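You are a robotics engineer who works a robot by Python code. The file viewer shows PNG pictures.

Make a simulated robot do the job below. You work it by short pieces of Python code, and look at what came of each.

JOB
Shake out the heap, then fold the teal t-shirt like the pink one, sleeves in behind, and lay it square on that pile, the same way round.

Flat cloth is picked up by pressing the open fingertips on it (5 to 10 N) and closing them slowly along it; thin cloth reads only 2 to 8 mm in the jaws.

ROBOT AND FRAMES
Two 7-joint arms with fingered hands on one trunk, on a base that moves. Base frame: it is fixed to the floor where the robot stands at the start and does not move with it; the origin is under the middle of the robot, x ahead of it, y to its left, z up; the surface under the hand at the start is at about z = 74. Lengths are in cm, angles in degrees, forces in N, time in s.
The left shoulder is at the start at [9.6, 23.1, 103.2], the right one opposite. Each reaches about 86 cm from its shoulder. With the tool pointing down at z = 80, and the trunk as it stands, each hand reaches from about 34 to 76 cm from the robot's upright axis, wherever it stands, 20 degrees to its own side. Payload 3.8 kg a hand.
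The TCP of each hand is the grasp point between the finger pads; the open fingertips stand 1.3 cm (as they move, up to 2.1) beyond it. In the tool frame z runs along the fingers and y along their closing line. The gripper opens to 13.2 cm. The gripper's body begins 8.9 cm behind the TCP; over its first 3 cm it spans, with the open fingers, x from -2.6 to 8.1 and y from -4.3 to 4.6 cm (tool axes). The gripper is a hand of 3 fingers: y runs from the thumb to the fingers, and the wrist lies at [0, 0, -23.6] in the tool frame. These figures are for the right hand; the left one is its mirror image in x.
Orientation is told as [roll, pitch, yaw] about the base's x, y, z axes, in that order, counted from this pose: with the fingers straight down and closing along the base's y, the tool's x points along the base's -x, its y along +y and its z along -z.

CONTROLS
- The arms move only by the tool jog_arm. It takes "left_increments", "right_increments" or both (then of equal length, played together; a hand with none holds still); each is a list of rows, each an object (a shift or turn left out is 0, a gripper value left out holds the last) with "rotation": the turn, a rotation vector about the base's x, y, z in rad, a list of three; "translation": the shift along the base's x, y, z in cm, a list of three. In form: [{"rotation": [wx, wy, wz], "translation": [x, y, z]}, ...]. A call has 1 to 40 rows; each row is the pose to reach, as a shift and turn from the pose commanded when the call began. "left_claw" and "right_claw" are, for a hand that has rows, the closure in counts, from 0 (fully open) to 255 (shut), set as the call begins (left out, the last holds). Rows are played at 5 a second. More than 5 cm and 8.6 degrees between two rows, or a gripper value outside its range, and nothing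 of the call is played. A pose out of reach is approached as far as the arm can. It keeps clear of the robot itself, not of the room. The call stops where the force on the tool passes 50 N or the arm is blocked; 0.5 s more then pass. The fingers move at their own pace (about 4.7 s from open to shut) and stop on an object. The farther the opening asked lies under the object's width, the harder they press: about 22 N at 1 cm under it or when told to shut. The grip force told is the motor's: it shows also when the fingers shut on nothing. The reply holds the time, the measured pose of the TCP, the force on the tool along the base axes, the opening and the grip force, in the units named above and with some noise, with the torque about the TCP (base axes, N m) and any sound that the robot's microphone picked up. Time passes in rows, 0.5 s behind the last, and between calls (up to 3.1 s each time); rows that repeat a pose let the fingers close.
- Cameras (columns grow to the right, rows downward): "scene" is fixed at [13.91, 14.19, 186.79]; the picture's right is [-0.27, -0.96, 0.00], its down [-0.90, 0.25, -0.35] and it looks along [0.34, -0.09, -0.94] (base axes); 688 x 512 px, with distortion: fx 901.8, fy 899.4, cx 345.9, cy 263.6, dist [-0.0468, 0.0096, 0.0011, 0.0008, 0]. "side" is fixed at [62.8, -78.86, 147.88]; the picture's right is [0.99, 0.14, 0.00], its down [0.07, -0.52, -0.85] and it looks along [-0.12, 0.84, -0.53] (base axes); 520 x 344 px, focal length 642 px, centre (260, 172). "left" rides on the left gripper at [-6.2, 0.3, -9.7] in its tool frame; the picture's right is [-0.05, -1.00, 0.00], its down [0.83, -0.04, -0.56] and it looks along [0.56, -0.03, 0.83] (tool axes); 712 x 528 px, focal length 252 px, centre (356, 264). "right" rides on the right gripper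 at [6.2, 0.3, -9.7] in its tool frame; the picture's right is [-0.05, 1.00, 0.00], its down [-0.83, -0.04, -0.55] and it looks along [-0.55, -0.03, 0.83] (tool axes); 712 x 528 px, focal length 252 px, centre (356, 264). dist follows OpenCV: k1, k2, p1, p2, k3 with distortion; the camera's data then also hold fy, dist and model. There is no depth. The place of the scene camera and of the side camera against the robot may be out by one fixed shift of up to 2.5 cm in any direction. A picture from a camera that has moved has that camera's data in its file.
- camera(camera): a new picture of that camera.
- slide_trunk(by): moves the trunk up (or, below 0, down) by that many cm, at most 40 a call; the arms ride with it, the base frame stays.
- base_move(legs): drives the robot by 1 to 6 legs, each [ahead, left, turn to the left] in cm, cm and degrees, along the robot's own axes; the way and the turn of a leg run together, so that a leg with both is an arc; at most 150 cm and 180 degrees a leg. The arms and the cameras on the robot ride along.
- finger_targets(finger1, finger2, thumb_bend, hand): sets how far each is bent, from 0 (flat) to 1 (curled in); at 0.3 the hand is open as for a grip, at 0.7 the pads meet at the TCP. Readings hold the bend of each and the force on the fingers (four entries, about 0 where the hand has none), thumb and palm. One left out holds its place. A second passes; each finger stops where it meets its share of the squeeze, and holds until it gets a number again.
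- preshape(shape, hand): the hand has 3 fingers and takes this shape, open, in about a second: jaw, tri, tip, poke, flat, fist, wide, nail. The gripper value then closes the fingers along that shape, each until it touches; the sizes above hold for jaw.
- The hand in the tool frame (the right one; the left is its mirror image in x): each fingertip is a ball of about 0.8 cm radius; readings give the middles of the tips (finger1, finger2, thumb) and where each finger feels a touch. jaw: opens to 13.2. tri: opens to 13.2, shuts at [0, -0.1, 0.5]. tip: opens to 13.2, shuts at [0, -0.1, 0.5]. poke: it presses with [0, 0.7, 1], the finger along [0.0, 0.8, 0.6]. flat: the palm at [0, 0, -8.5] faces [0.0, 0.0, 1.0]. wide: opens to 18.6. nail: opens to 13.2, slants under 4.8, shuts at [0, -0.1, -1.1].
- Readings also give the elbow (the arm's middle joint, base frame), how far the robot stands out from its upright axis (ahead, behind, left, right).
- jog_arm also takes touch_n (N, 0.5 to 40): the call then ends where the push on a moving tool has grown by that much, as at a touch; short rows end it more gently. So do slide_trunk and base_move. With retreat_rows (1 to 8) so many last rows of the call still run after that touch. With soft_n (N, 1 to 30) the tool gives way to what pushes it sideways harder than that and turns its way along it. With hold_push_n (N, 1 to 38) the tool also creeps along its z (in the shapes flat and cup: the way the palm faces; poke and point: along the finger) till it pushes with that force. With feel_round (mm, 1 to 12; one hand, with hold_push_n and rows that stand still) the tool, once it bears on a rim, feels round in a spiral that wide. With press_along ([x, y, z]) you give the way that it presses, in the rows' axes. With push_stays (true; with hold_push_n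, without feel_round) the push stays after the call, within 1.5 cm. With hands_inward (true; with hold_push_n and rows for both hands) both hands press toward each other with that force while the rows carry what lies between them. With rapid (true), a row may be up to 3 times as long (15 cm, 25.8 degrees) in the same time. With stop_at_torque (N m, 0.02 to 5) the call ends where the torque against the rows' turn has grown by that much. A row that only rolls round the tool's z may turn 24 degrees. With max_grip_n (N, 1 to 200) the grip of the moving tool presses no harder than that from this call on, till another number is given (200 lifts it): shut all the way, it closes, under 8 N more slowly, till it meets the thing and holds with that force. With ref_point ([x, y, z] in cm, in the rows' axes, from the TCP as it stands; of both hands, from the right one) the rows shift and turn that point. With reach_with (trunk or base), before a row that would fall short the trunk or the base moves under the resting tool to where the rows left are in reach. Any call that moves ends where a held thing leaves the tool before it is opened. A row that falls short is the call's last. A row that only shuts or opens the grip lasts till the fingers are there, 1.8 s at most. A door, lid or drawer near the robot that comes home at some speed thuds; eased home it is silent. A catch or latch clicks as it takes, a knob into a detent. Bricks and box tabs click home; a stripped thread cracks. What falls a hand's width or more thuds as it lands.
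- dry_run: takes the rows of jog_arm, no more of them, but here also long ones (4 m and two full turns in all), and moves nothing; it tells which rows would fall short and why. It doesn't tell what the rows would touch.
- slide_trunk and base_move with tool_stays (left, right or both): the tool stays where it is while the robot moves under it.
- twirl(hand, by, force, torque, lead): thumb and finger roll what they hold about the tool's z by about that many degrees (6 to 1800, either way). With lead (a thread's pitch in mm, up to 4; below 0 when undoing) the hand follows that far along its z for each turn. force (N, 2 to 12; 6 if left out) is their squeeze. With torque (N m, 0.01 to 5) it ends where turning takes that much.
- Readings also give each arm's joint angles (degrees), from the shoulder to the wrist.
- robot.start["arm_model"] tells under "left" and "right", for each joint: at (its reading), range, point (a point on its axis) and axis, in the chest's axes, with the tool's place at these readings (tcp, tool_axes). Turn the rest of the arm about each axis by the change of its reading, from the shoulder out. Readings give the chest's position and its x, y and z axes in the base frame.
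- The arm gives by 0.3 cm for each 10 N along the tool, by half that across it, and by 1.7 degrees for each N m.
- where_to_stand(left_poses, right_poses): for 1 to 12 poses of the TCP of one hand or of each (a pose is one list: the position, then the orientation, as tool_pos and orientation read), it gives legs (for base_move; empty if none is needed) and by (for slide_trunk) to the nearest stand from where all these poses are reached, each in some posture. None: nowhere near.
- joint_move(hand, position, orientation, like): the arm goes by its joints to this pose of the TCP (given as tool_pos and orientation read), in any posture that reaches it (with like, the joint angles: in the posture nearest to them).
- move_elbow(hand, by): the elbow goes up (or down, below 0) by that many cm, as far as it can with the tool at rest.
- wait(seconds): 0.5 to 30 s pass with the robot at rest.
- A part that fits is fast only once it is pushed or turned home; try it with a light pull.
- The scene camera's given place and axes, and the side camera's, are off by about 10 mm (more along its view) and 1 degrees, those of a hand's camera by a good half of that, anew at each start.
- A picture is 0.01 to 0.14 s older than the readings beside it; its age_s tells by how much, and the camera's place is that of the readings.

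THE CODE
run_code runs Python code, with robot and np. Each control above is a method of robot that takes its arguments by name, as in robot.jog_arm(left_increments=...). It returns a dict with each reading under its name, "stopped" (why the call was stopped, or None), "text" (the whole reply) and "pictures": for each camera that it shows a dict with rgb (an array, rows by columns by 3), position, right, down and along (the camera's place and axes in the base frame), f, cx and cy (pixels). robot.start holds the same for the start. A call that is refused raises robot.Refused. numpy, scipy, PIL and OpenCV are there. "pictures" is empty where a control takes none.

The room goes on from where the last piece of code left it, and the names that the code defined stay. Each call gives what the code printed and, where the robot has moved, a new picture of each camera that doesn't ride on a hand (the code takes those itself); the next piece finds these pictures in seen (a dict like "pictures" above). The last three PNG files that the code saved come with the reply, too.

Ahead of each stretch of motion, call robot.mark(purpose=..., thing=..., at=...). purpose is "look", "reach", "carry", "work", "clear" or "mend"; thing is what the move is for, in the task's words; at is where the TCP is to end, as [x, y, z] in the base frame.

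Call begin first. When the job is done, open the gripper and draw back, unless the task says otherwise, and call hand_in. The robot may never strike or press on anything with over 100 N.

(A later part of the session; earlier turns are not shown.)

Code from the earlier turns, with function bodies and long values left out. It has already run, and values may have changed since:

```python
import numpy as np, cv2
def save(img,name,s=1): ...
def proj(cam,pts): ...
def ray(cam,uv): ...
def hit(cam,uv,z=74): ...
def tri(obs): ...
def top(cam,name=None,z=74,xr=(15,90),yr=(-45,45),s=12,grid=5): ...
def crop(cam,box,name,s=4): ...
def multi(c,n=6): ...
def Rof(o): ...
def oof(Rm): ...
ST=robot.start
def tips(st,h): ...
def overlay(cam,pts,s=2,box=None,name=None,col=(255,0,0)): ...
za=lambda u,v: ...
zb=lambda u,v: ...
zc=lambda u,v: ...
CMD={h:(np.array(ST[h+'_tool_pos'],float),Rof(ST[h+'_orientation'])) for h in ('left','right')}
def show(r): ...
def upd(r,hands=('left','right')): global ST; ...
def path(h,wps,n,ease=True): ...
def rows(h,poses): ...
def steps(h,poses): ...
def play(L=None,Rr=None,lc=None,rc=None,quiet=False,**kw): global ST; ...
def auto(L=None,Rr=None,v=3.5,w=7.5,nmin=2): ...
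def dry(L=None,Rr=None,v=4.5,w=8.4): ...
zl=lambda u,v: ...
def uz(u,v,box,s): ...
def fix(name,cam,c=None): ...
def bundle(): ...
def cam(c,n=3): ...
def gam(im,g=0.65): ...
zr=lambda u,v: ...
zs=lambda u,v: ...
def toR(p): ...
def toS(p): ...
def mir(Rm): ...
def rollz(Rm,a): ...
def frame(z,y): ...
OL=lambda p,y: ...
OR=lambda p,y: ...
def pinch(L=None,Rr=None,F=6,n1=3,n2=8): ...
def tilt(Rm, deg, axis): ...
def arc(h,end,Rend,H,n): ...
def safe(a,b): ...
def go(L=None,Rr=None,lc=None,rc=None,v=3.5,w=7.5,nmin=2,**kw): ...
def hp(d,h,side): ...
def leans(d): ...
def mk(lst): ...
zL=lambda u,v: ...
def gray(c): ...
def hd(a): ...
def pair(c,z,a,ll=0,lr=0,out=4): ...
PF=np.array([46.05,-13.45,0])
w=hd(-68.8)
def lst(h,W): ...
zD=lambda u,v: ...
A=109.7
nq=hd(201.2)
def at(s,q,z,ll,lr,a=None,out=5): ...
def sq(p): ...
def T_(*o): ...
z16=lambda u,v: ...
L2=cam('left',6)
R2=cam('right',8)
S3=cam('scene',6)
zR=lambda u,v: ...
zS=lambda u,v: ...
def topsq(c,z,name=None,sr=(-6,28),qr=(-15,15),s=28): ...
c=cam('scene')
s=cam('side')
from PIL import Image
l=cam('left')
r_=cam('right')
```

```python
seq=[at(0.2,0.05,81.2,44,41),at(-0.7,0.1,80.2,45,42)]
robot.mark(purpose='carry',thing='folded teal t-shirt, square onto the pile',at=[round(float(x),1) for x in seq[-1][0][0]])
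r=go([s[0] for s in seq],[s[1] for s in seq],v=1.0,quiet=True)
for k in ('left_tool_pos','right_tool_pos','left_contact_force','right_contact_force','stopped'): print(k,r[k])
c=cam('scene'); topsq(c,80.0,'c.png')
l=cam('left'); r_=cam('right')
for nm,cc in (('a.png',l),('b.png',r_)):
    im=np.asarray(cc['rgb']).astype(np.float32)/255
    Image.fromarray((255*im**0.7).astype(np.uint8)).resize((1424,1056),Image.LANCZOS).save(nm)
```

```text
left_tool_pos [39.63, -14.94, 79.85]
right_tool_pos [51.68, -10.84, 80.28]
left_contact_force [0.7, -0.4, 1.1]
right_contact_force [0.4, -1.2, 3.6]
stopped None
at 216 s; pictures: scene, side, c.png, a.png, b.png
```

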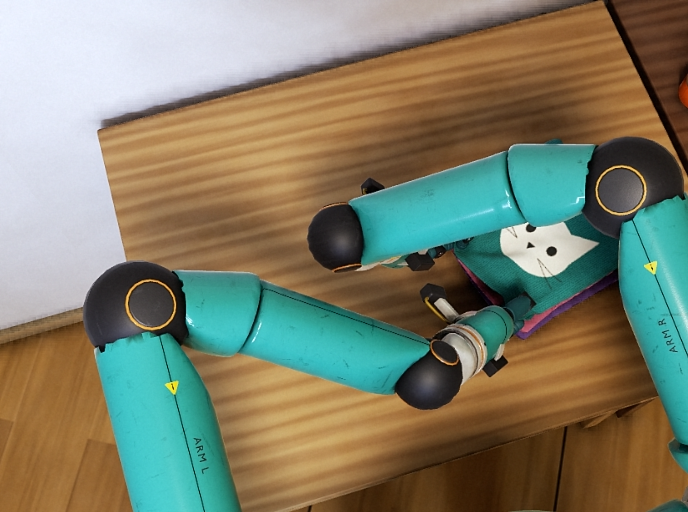

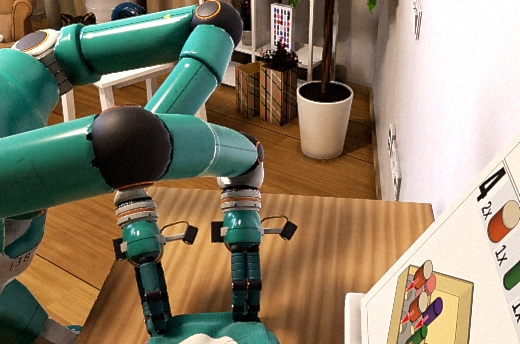

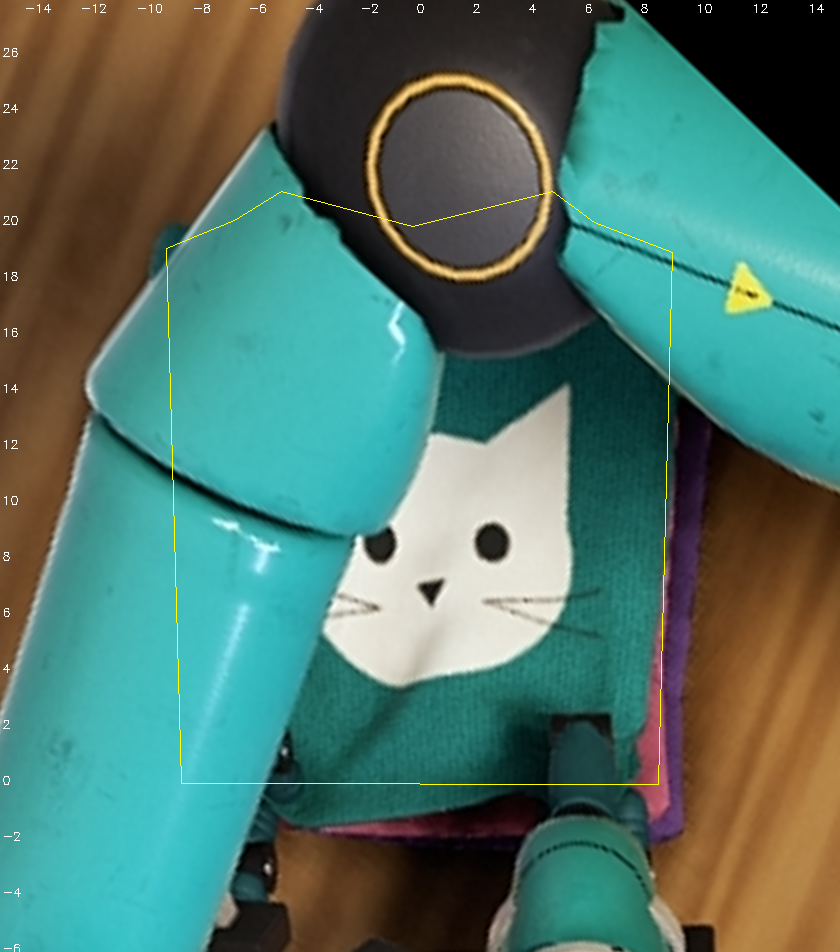

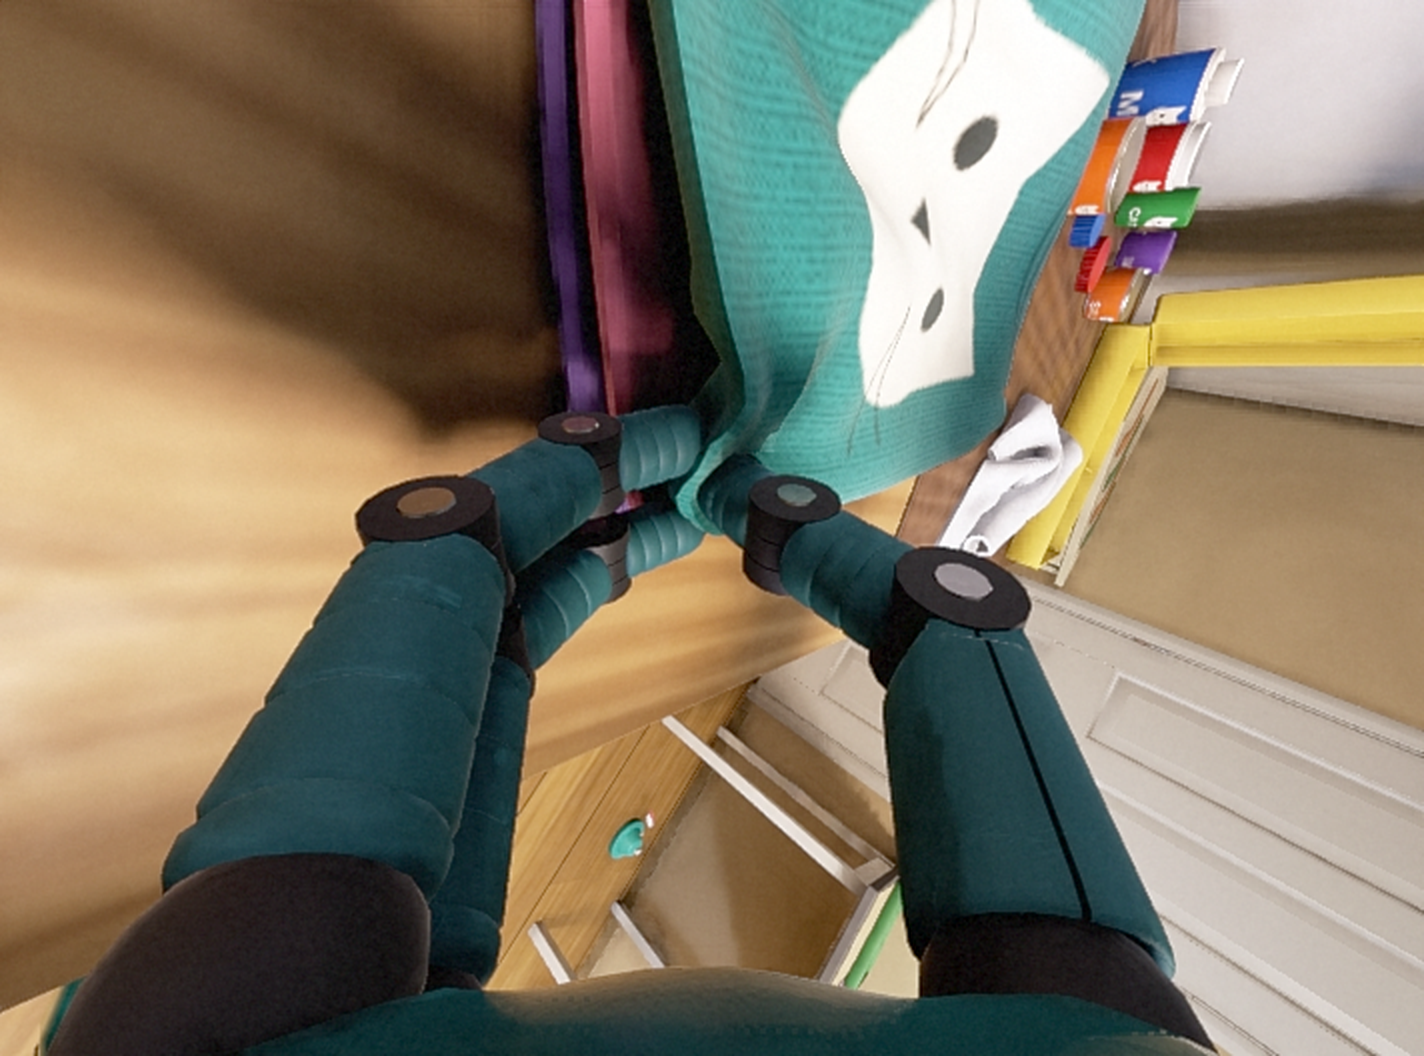

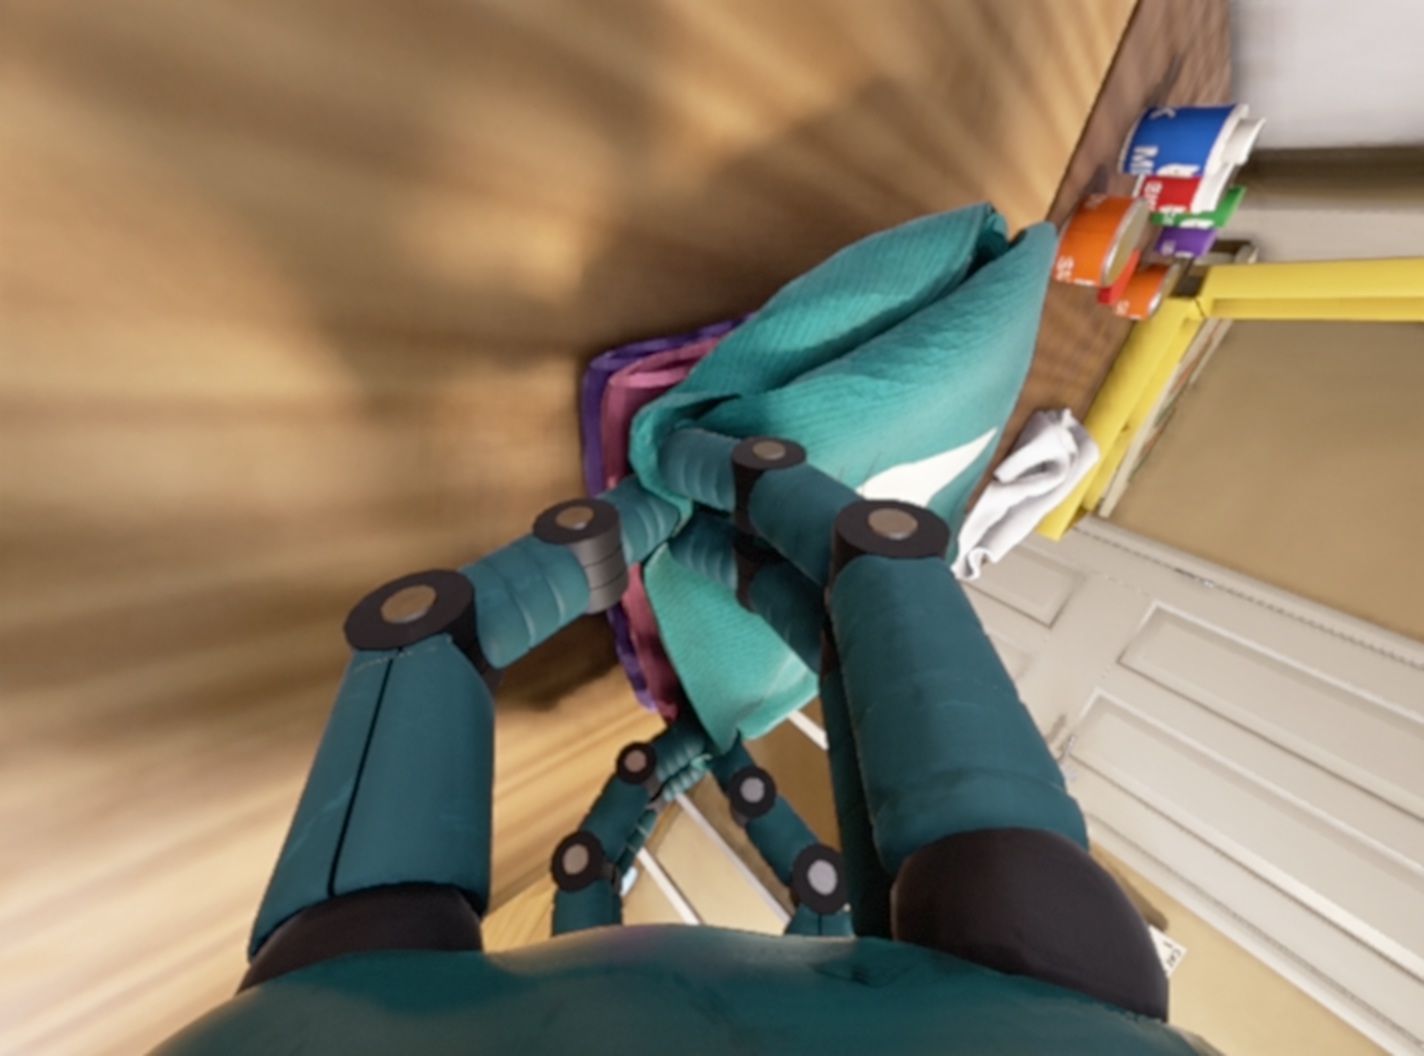

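```python
pL,RL=CMD['left']; pR,RR=CMD['right']
robot.mark(purpose='clear',thing='folded teal t-shirt on the pile',at=[round(float(x),1) for x in pL-7*RL[:,2]])
Lq=[(pL,RL)]*4+[(pL-d*RL[:,2],RL) for d in (0.3,0.9,1.8,3.0,4.5,6.0,7.0)]
Rq=[(pR,RR)]*4+[(pR-d*RR[:,2],RR) for d in (0.3,0.9,1.8,3.0,4.5,6.0,7.0)]
if safe(Lq,Rq):
    r=play(Lq,Rq,lc=190,rc=190,quiet=True)
    for k in ('left_tool_pos','right_tool_pos','left_contact_force','right_contact_force','left_gripper_width','right_gripper_width','stopped'): print(k,r[k])
c=cam('scene'); topsq(c,80.0,'c.png')
l=cam('left'); r_=cam('right')
for nm,cc in (('a.png',l),('b.png',r_)):
    im=np.asarray(cc['rgb']).astype(np.float32)/255
    Image.fromarray((255*im**0.7).astype(np.uint8)).resize((1424,1056),Image.LANCZOS).save(nm)
```

```text
left_tool_pos [37.41, -10.52, 84.76]
right_tool_pos [50.62, -6.2, 85.39]
left_contact_force [0.3, 0.0, -0.1]
right_contact_force [-0.2, 0.5, 0.5]
left_gripper_width 3.44
right_gripper_width 3.49
stopped None
at 219 s; pictures: scene, side, c.png, a.png, b.png
```

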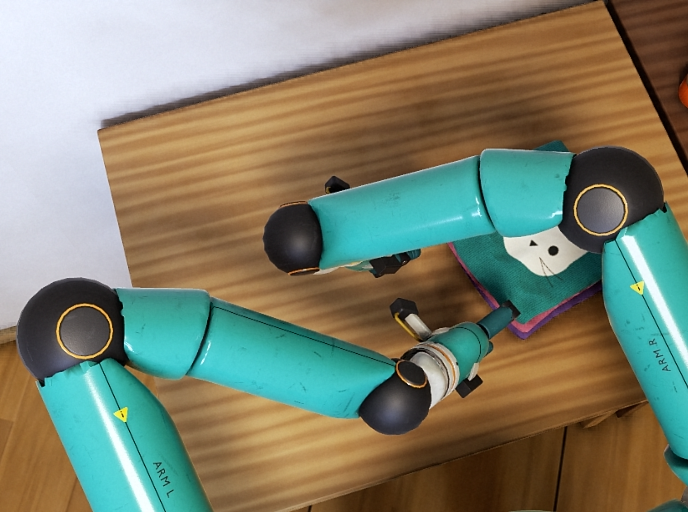

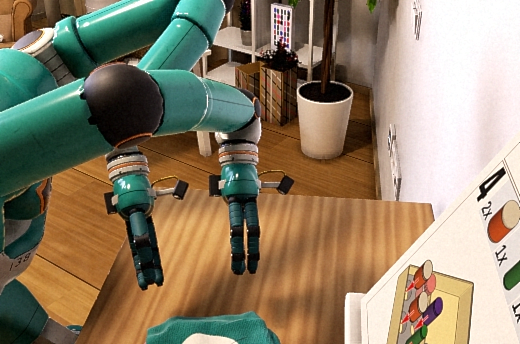

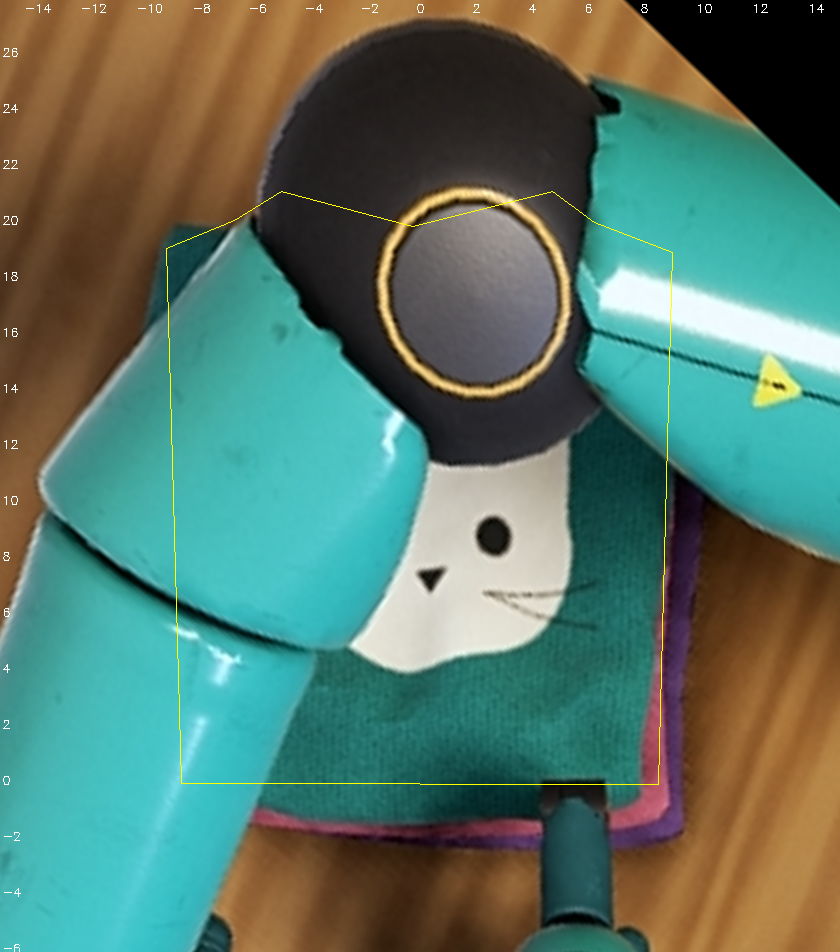

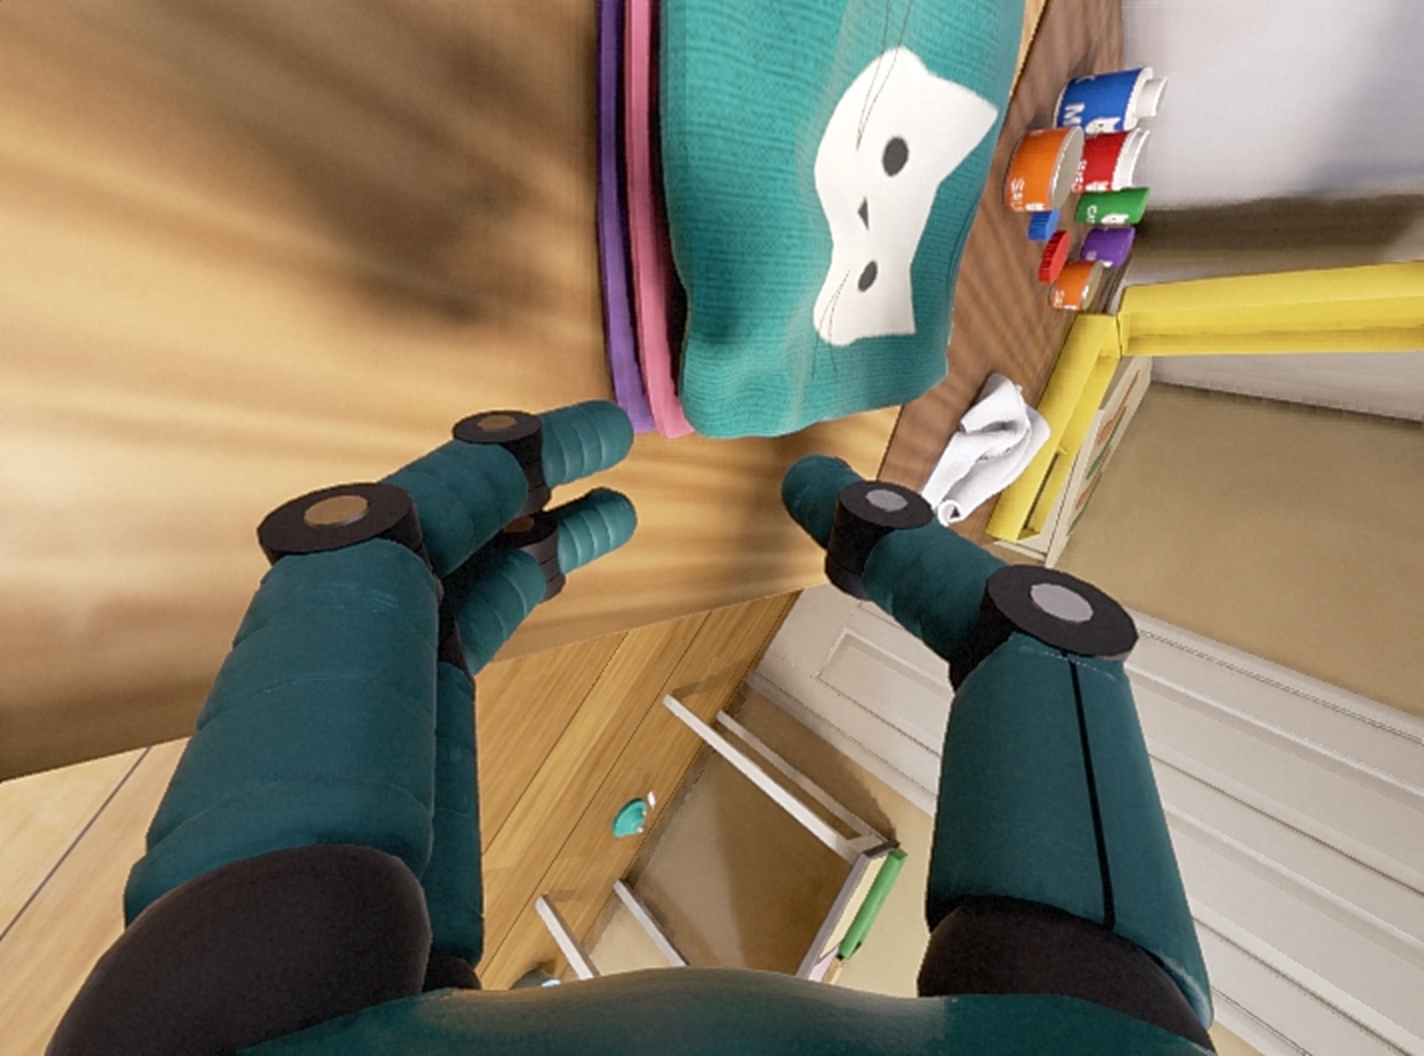

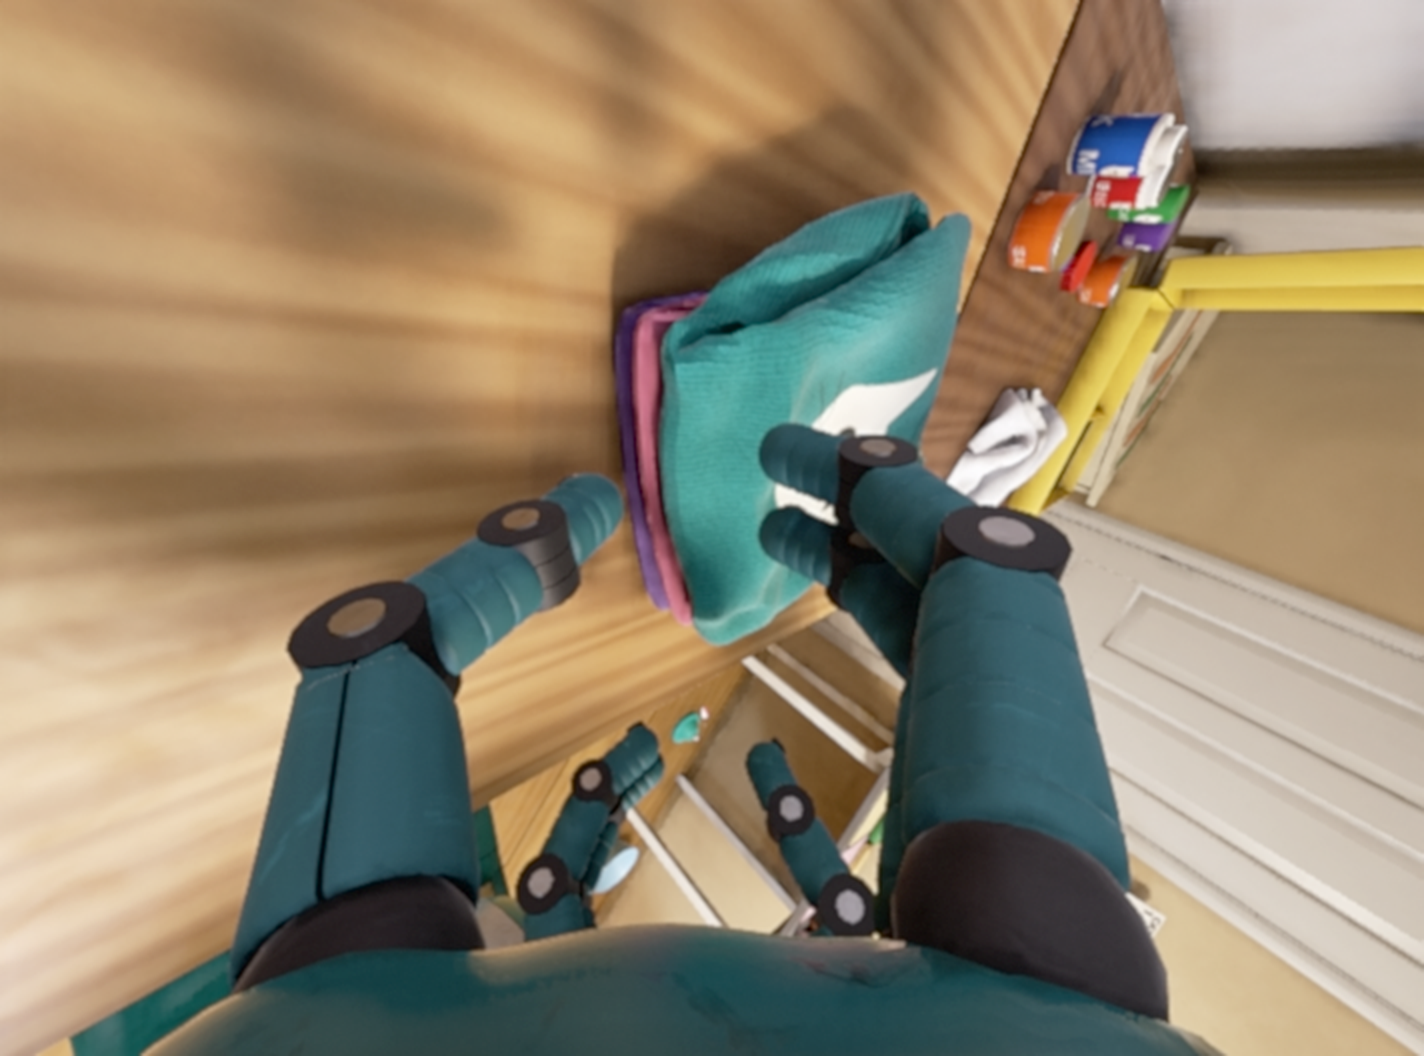

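```python
for k in ('left_tool_pos','left_orientation','right_tool_pos','right_orientation','left_elbow','right_elbow','left_joint angles','right_joint angles'): print(k,robot.start[k], ST[k])
for Rw in ([([52,-14,94],[20,0,-130]),([46,-26,97],[5,0,-80]),([38,-35,97],[0,0,-40])],
           [([52,-14,94],[20,0,-130]),([46,-26,97],[5,0,-100]),([38,-35,97],[0,0,-70])]):
    Lw=[([38,2,92],[-20,0,15]),([39,14,95],[-5,0,8]),([39,24,96],[0,0,0])]
    a,b=auto([(np.array(p,float),o) for p,o in Lw],[(np.array(p,float),o) for p,o in Rw],3.5,7.5,2)
    print(len(a),len(b),safe(a,b))
```

```text
left_tool_pos [42.96, 25.34, 101.86] [37.41, -10.52, 84.76]
left_orientation [0.2, 0.5, 0.1] [-45.3, -3.5, 23.3]
right_tool_pos [53.48, -17.55, 101.33] [50.62, -6.2, 85.39]
right_orientation [-0.2, -0.5, -0.3] [42.4, -3.7, -163.8]
left_elbow [25.1, 47.69, 117.59] [39.3, 29.5, 114.81]
right_elbow [32.89, -38.6, 119.6] [38.99, -16.4, 115.4]
left_joint angles [155.7, 88.0, -92.3, 110.3, -57.7, 102.9, -33.7] [141.5, 47.2, -101.6, 138.9, -138.3, 45.8, 81.6]
right_joint angles [152.4, 66.5, -96.4, 87.0, -60.4, 97.3, 141.2] [147.3, 24.2, -111.1, 85.3, -74.6, 101.4, -27.5]
right hand would fall short: row 20, 22 (row 20: joint 7 at its end (1 is at the shoulder); short by 0.4 cm and 1.0 degrees; another posture of the arm reaches the last pose; with reach_with the robot looks for a place from which the rows are in reach)
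left fingertips at the last pose, as now bent (base frame): [[40.1, 26.5, 95.1], [37.7, 26.5, 95.0], [38.9, 21.4, 95.3]]
right fingertips at the last pose, as now bent (base frame): [[38.7, -32.4, 96.1], [40.6, -34.0, 96.1], [36.3, -37.1, 96.2]]
22 22 False
17 17 True
at 219 s; pictures: scene, side
```

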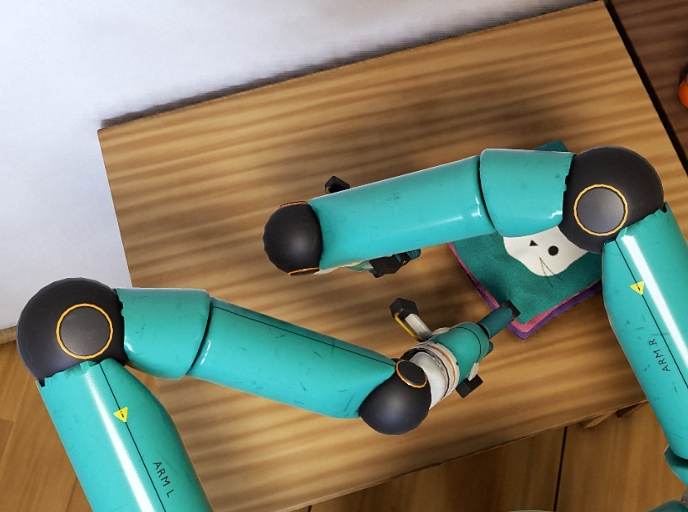

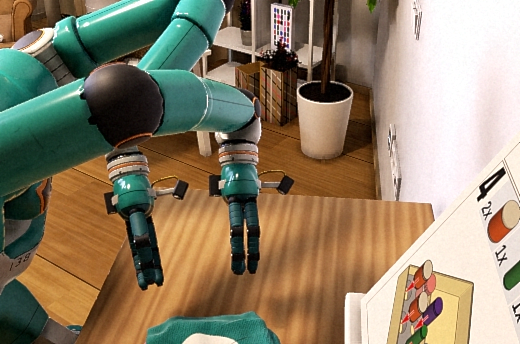

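```python
robot.mark(purpose='clear',thing='pile with the folded teal t-shirt',at=[37,-36,98])
W=lambda l:[(np.array(p,float),o) for p,o in l]
r=go(W([([37.5,-2,90],[-32,-2,20]),([38.5,8,94],[-16,-1,14])]),W([([52,-11,91],[28,-2,-160]),([52,-22,94],[10,0,-150])]),lc=120,rc=120,quiet=True)
r1=cam('right')
r=go(W([([39,23,97],[0,0,4])]),W([([37,-36,98],[0,0,-110])]),lc=0,rc=0,quiet=True)
for k in ('left_tool_pos','right_tool_pos','left_contact_force','right_contact_force','left_gripper_width','right_gripper_width','stopped'): print(k,r[k])
c=cam('scene'); topsq(c,79.5,'c.png')
r2=cam('right')
for nm,cc in (('a.png',r1),('b.png',r2)):
    im=np.asarray(cc['rgb']).astype(np.float32)/255
    Image.fromarray((255*im**0.7).astype(np.uint8)).resize((1424,1056),Image.LANCZOS).save(nm)
```

```text
left_tool_pos [38.9, 23.0, 96.64]
right_tool_pos [37.05, -36.11, 97.66]
left_contact_force [0.1, -0.1, 0.0]
right_contact_force [-0.2, 0.1, 0.1]
left_gripper_width 13.17
right_gripper_width 13.12
stopped None
at 223 s; pictures: scene, side, c.png, a.png, b.png
```

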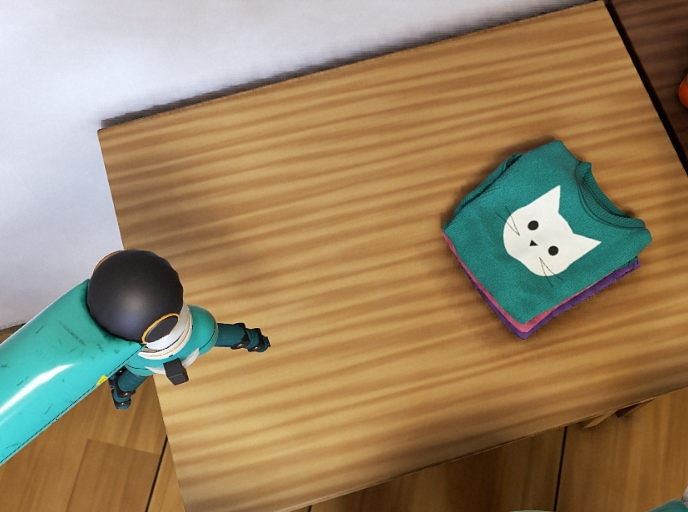

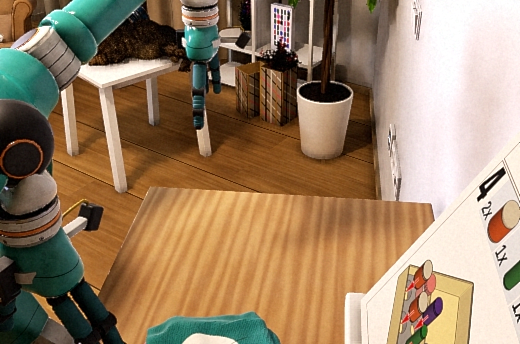

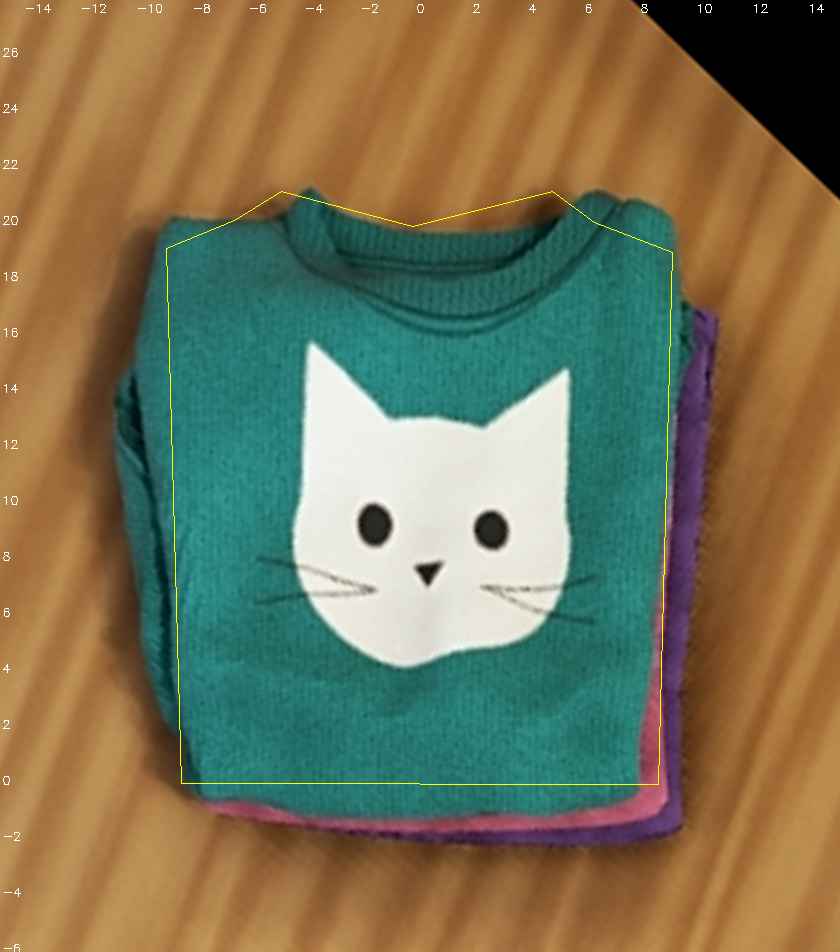

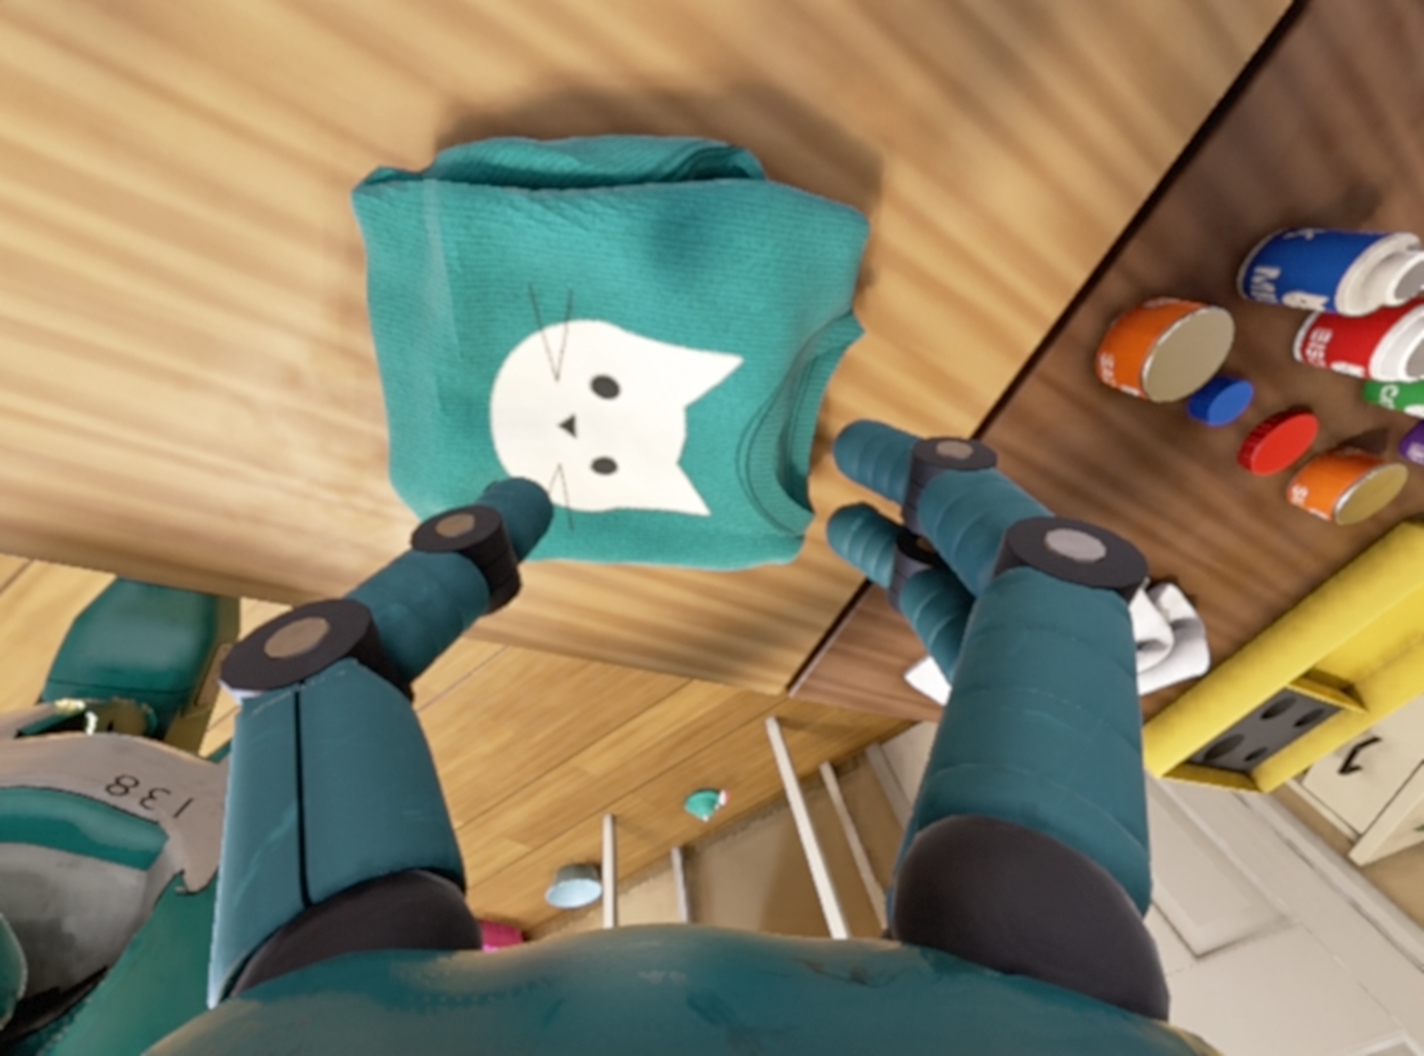

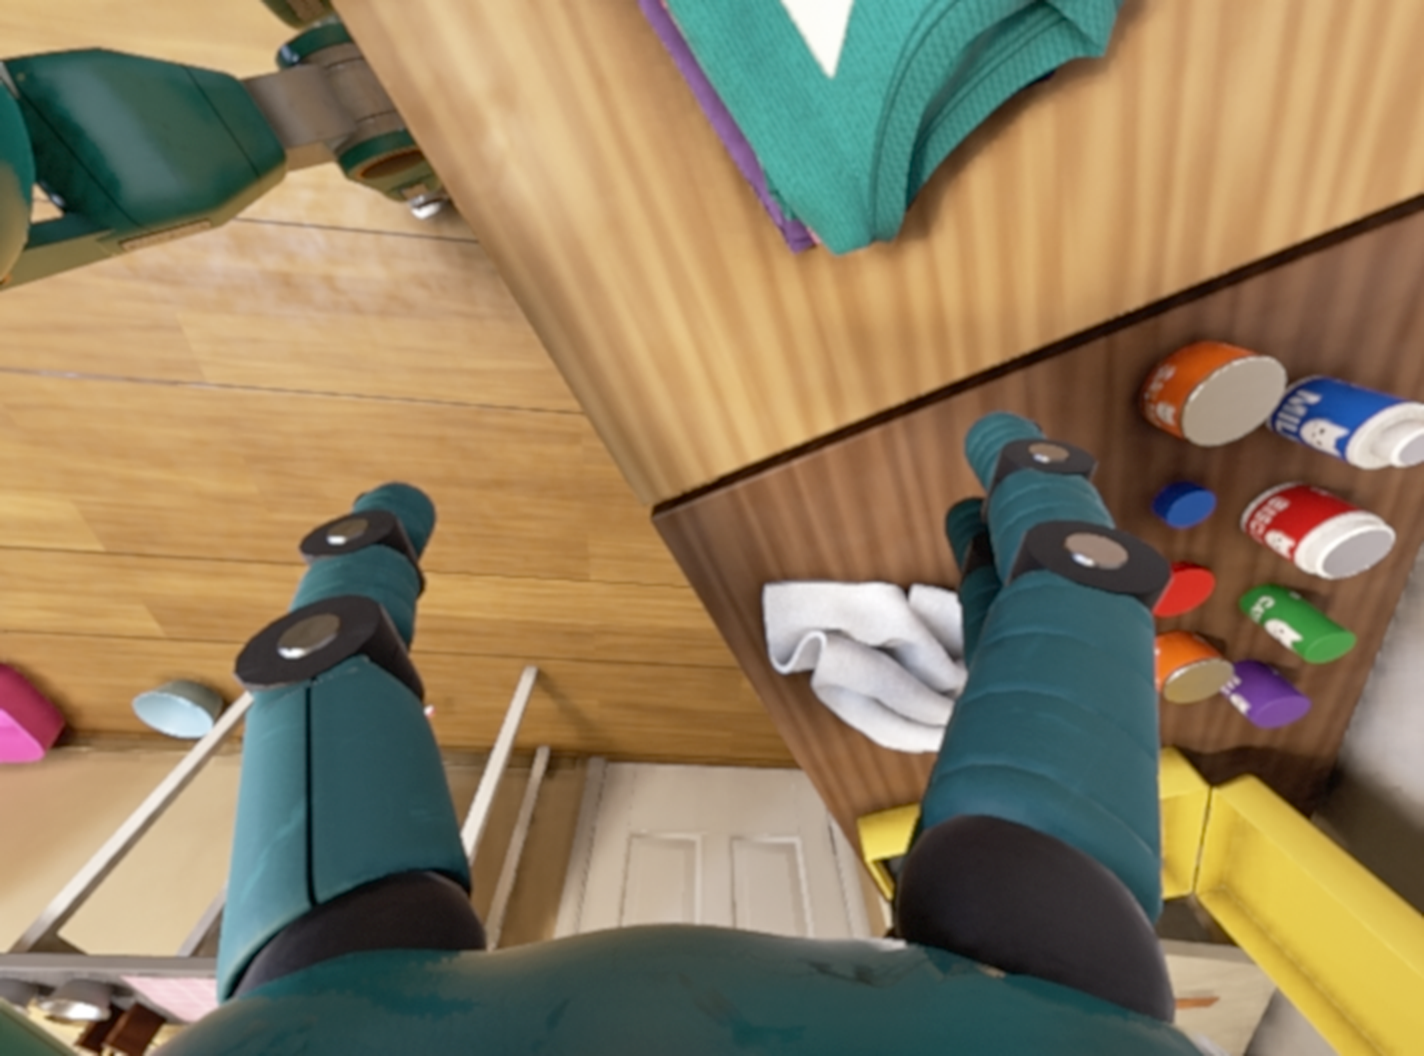

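```python
c=cam('scene',6)
c0=fix('scene',robot.start['pictures']['scene'])
i0=topsq(c0,77.5); i1=topsq(c,77.5)
save(np.hstack([i0,i1]),'a.png')
im=np.asarray(c['rgb']).astype(np.uint8)[120:350,425:670]
Image.fromarray(im).resize((245*5,230*5),Image.BICUBIC).save('b.png')
i2=topsq(r1,79.5); i3=topsq(c,79.5)
save(np.hstack([i2,i3]),'c.png')
```

```text
at 223 s; pictures: a.png, b.png, c.png
```

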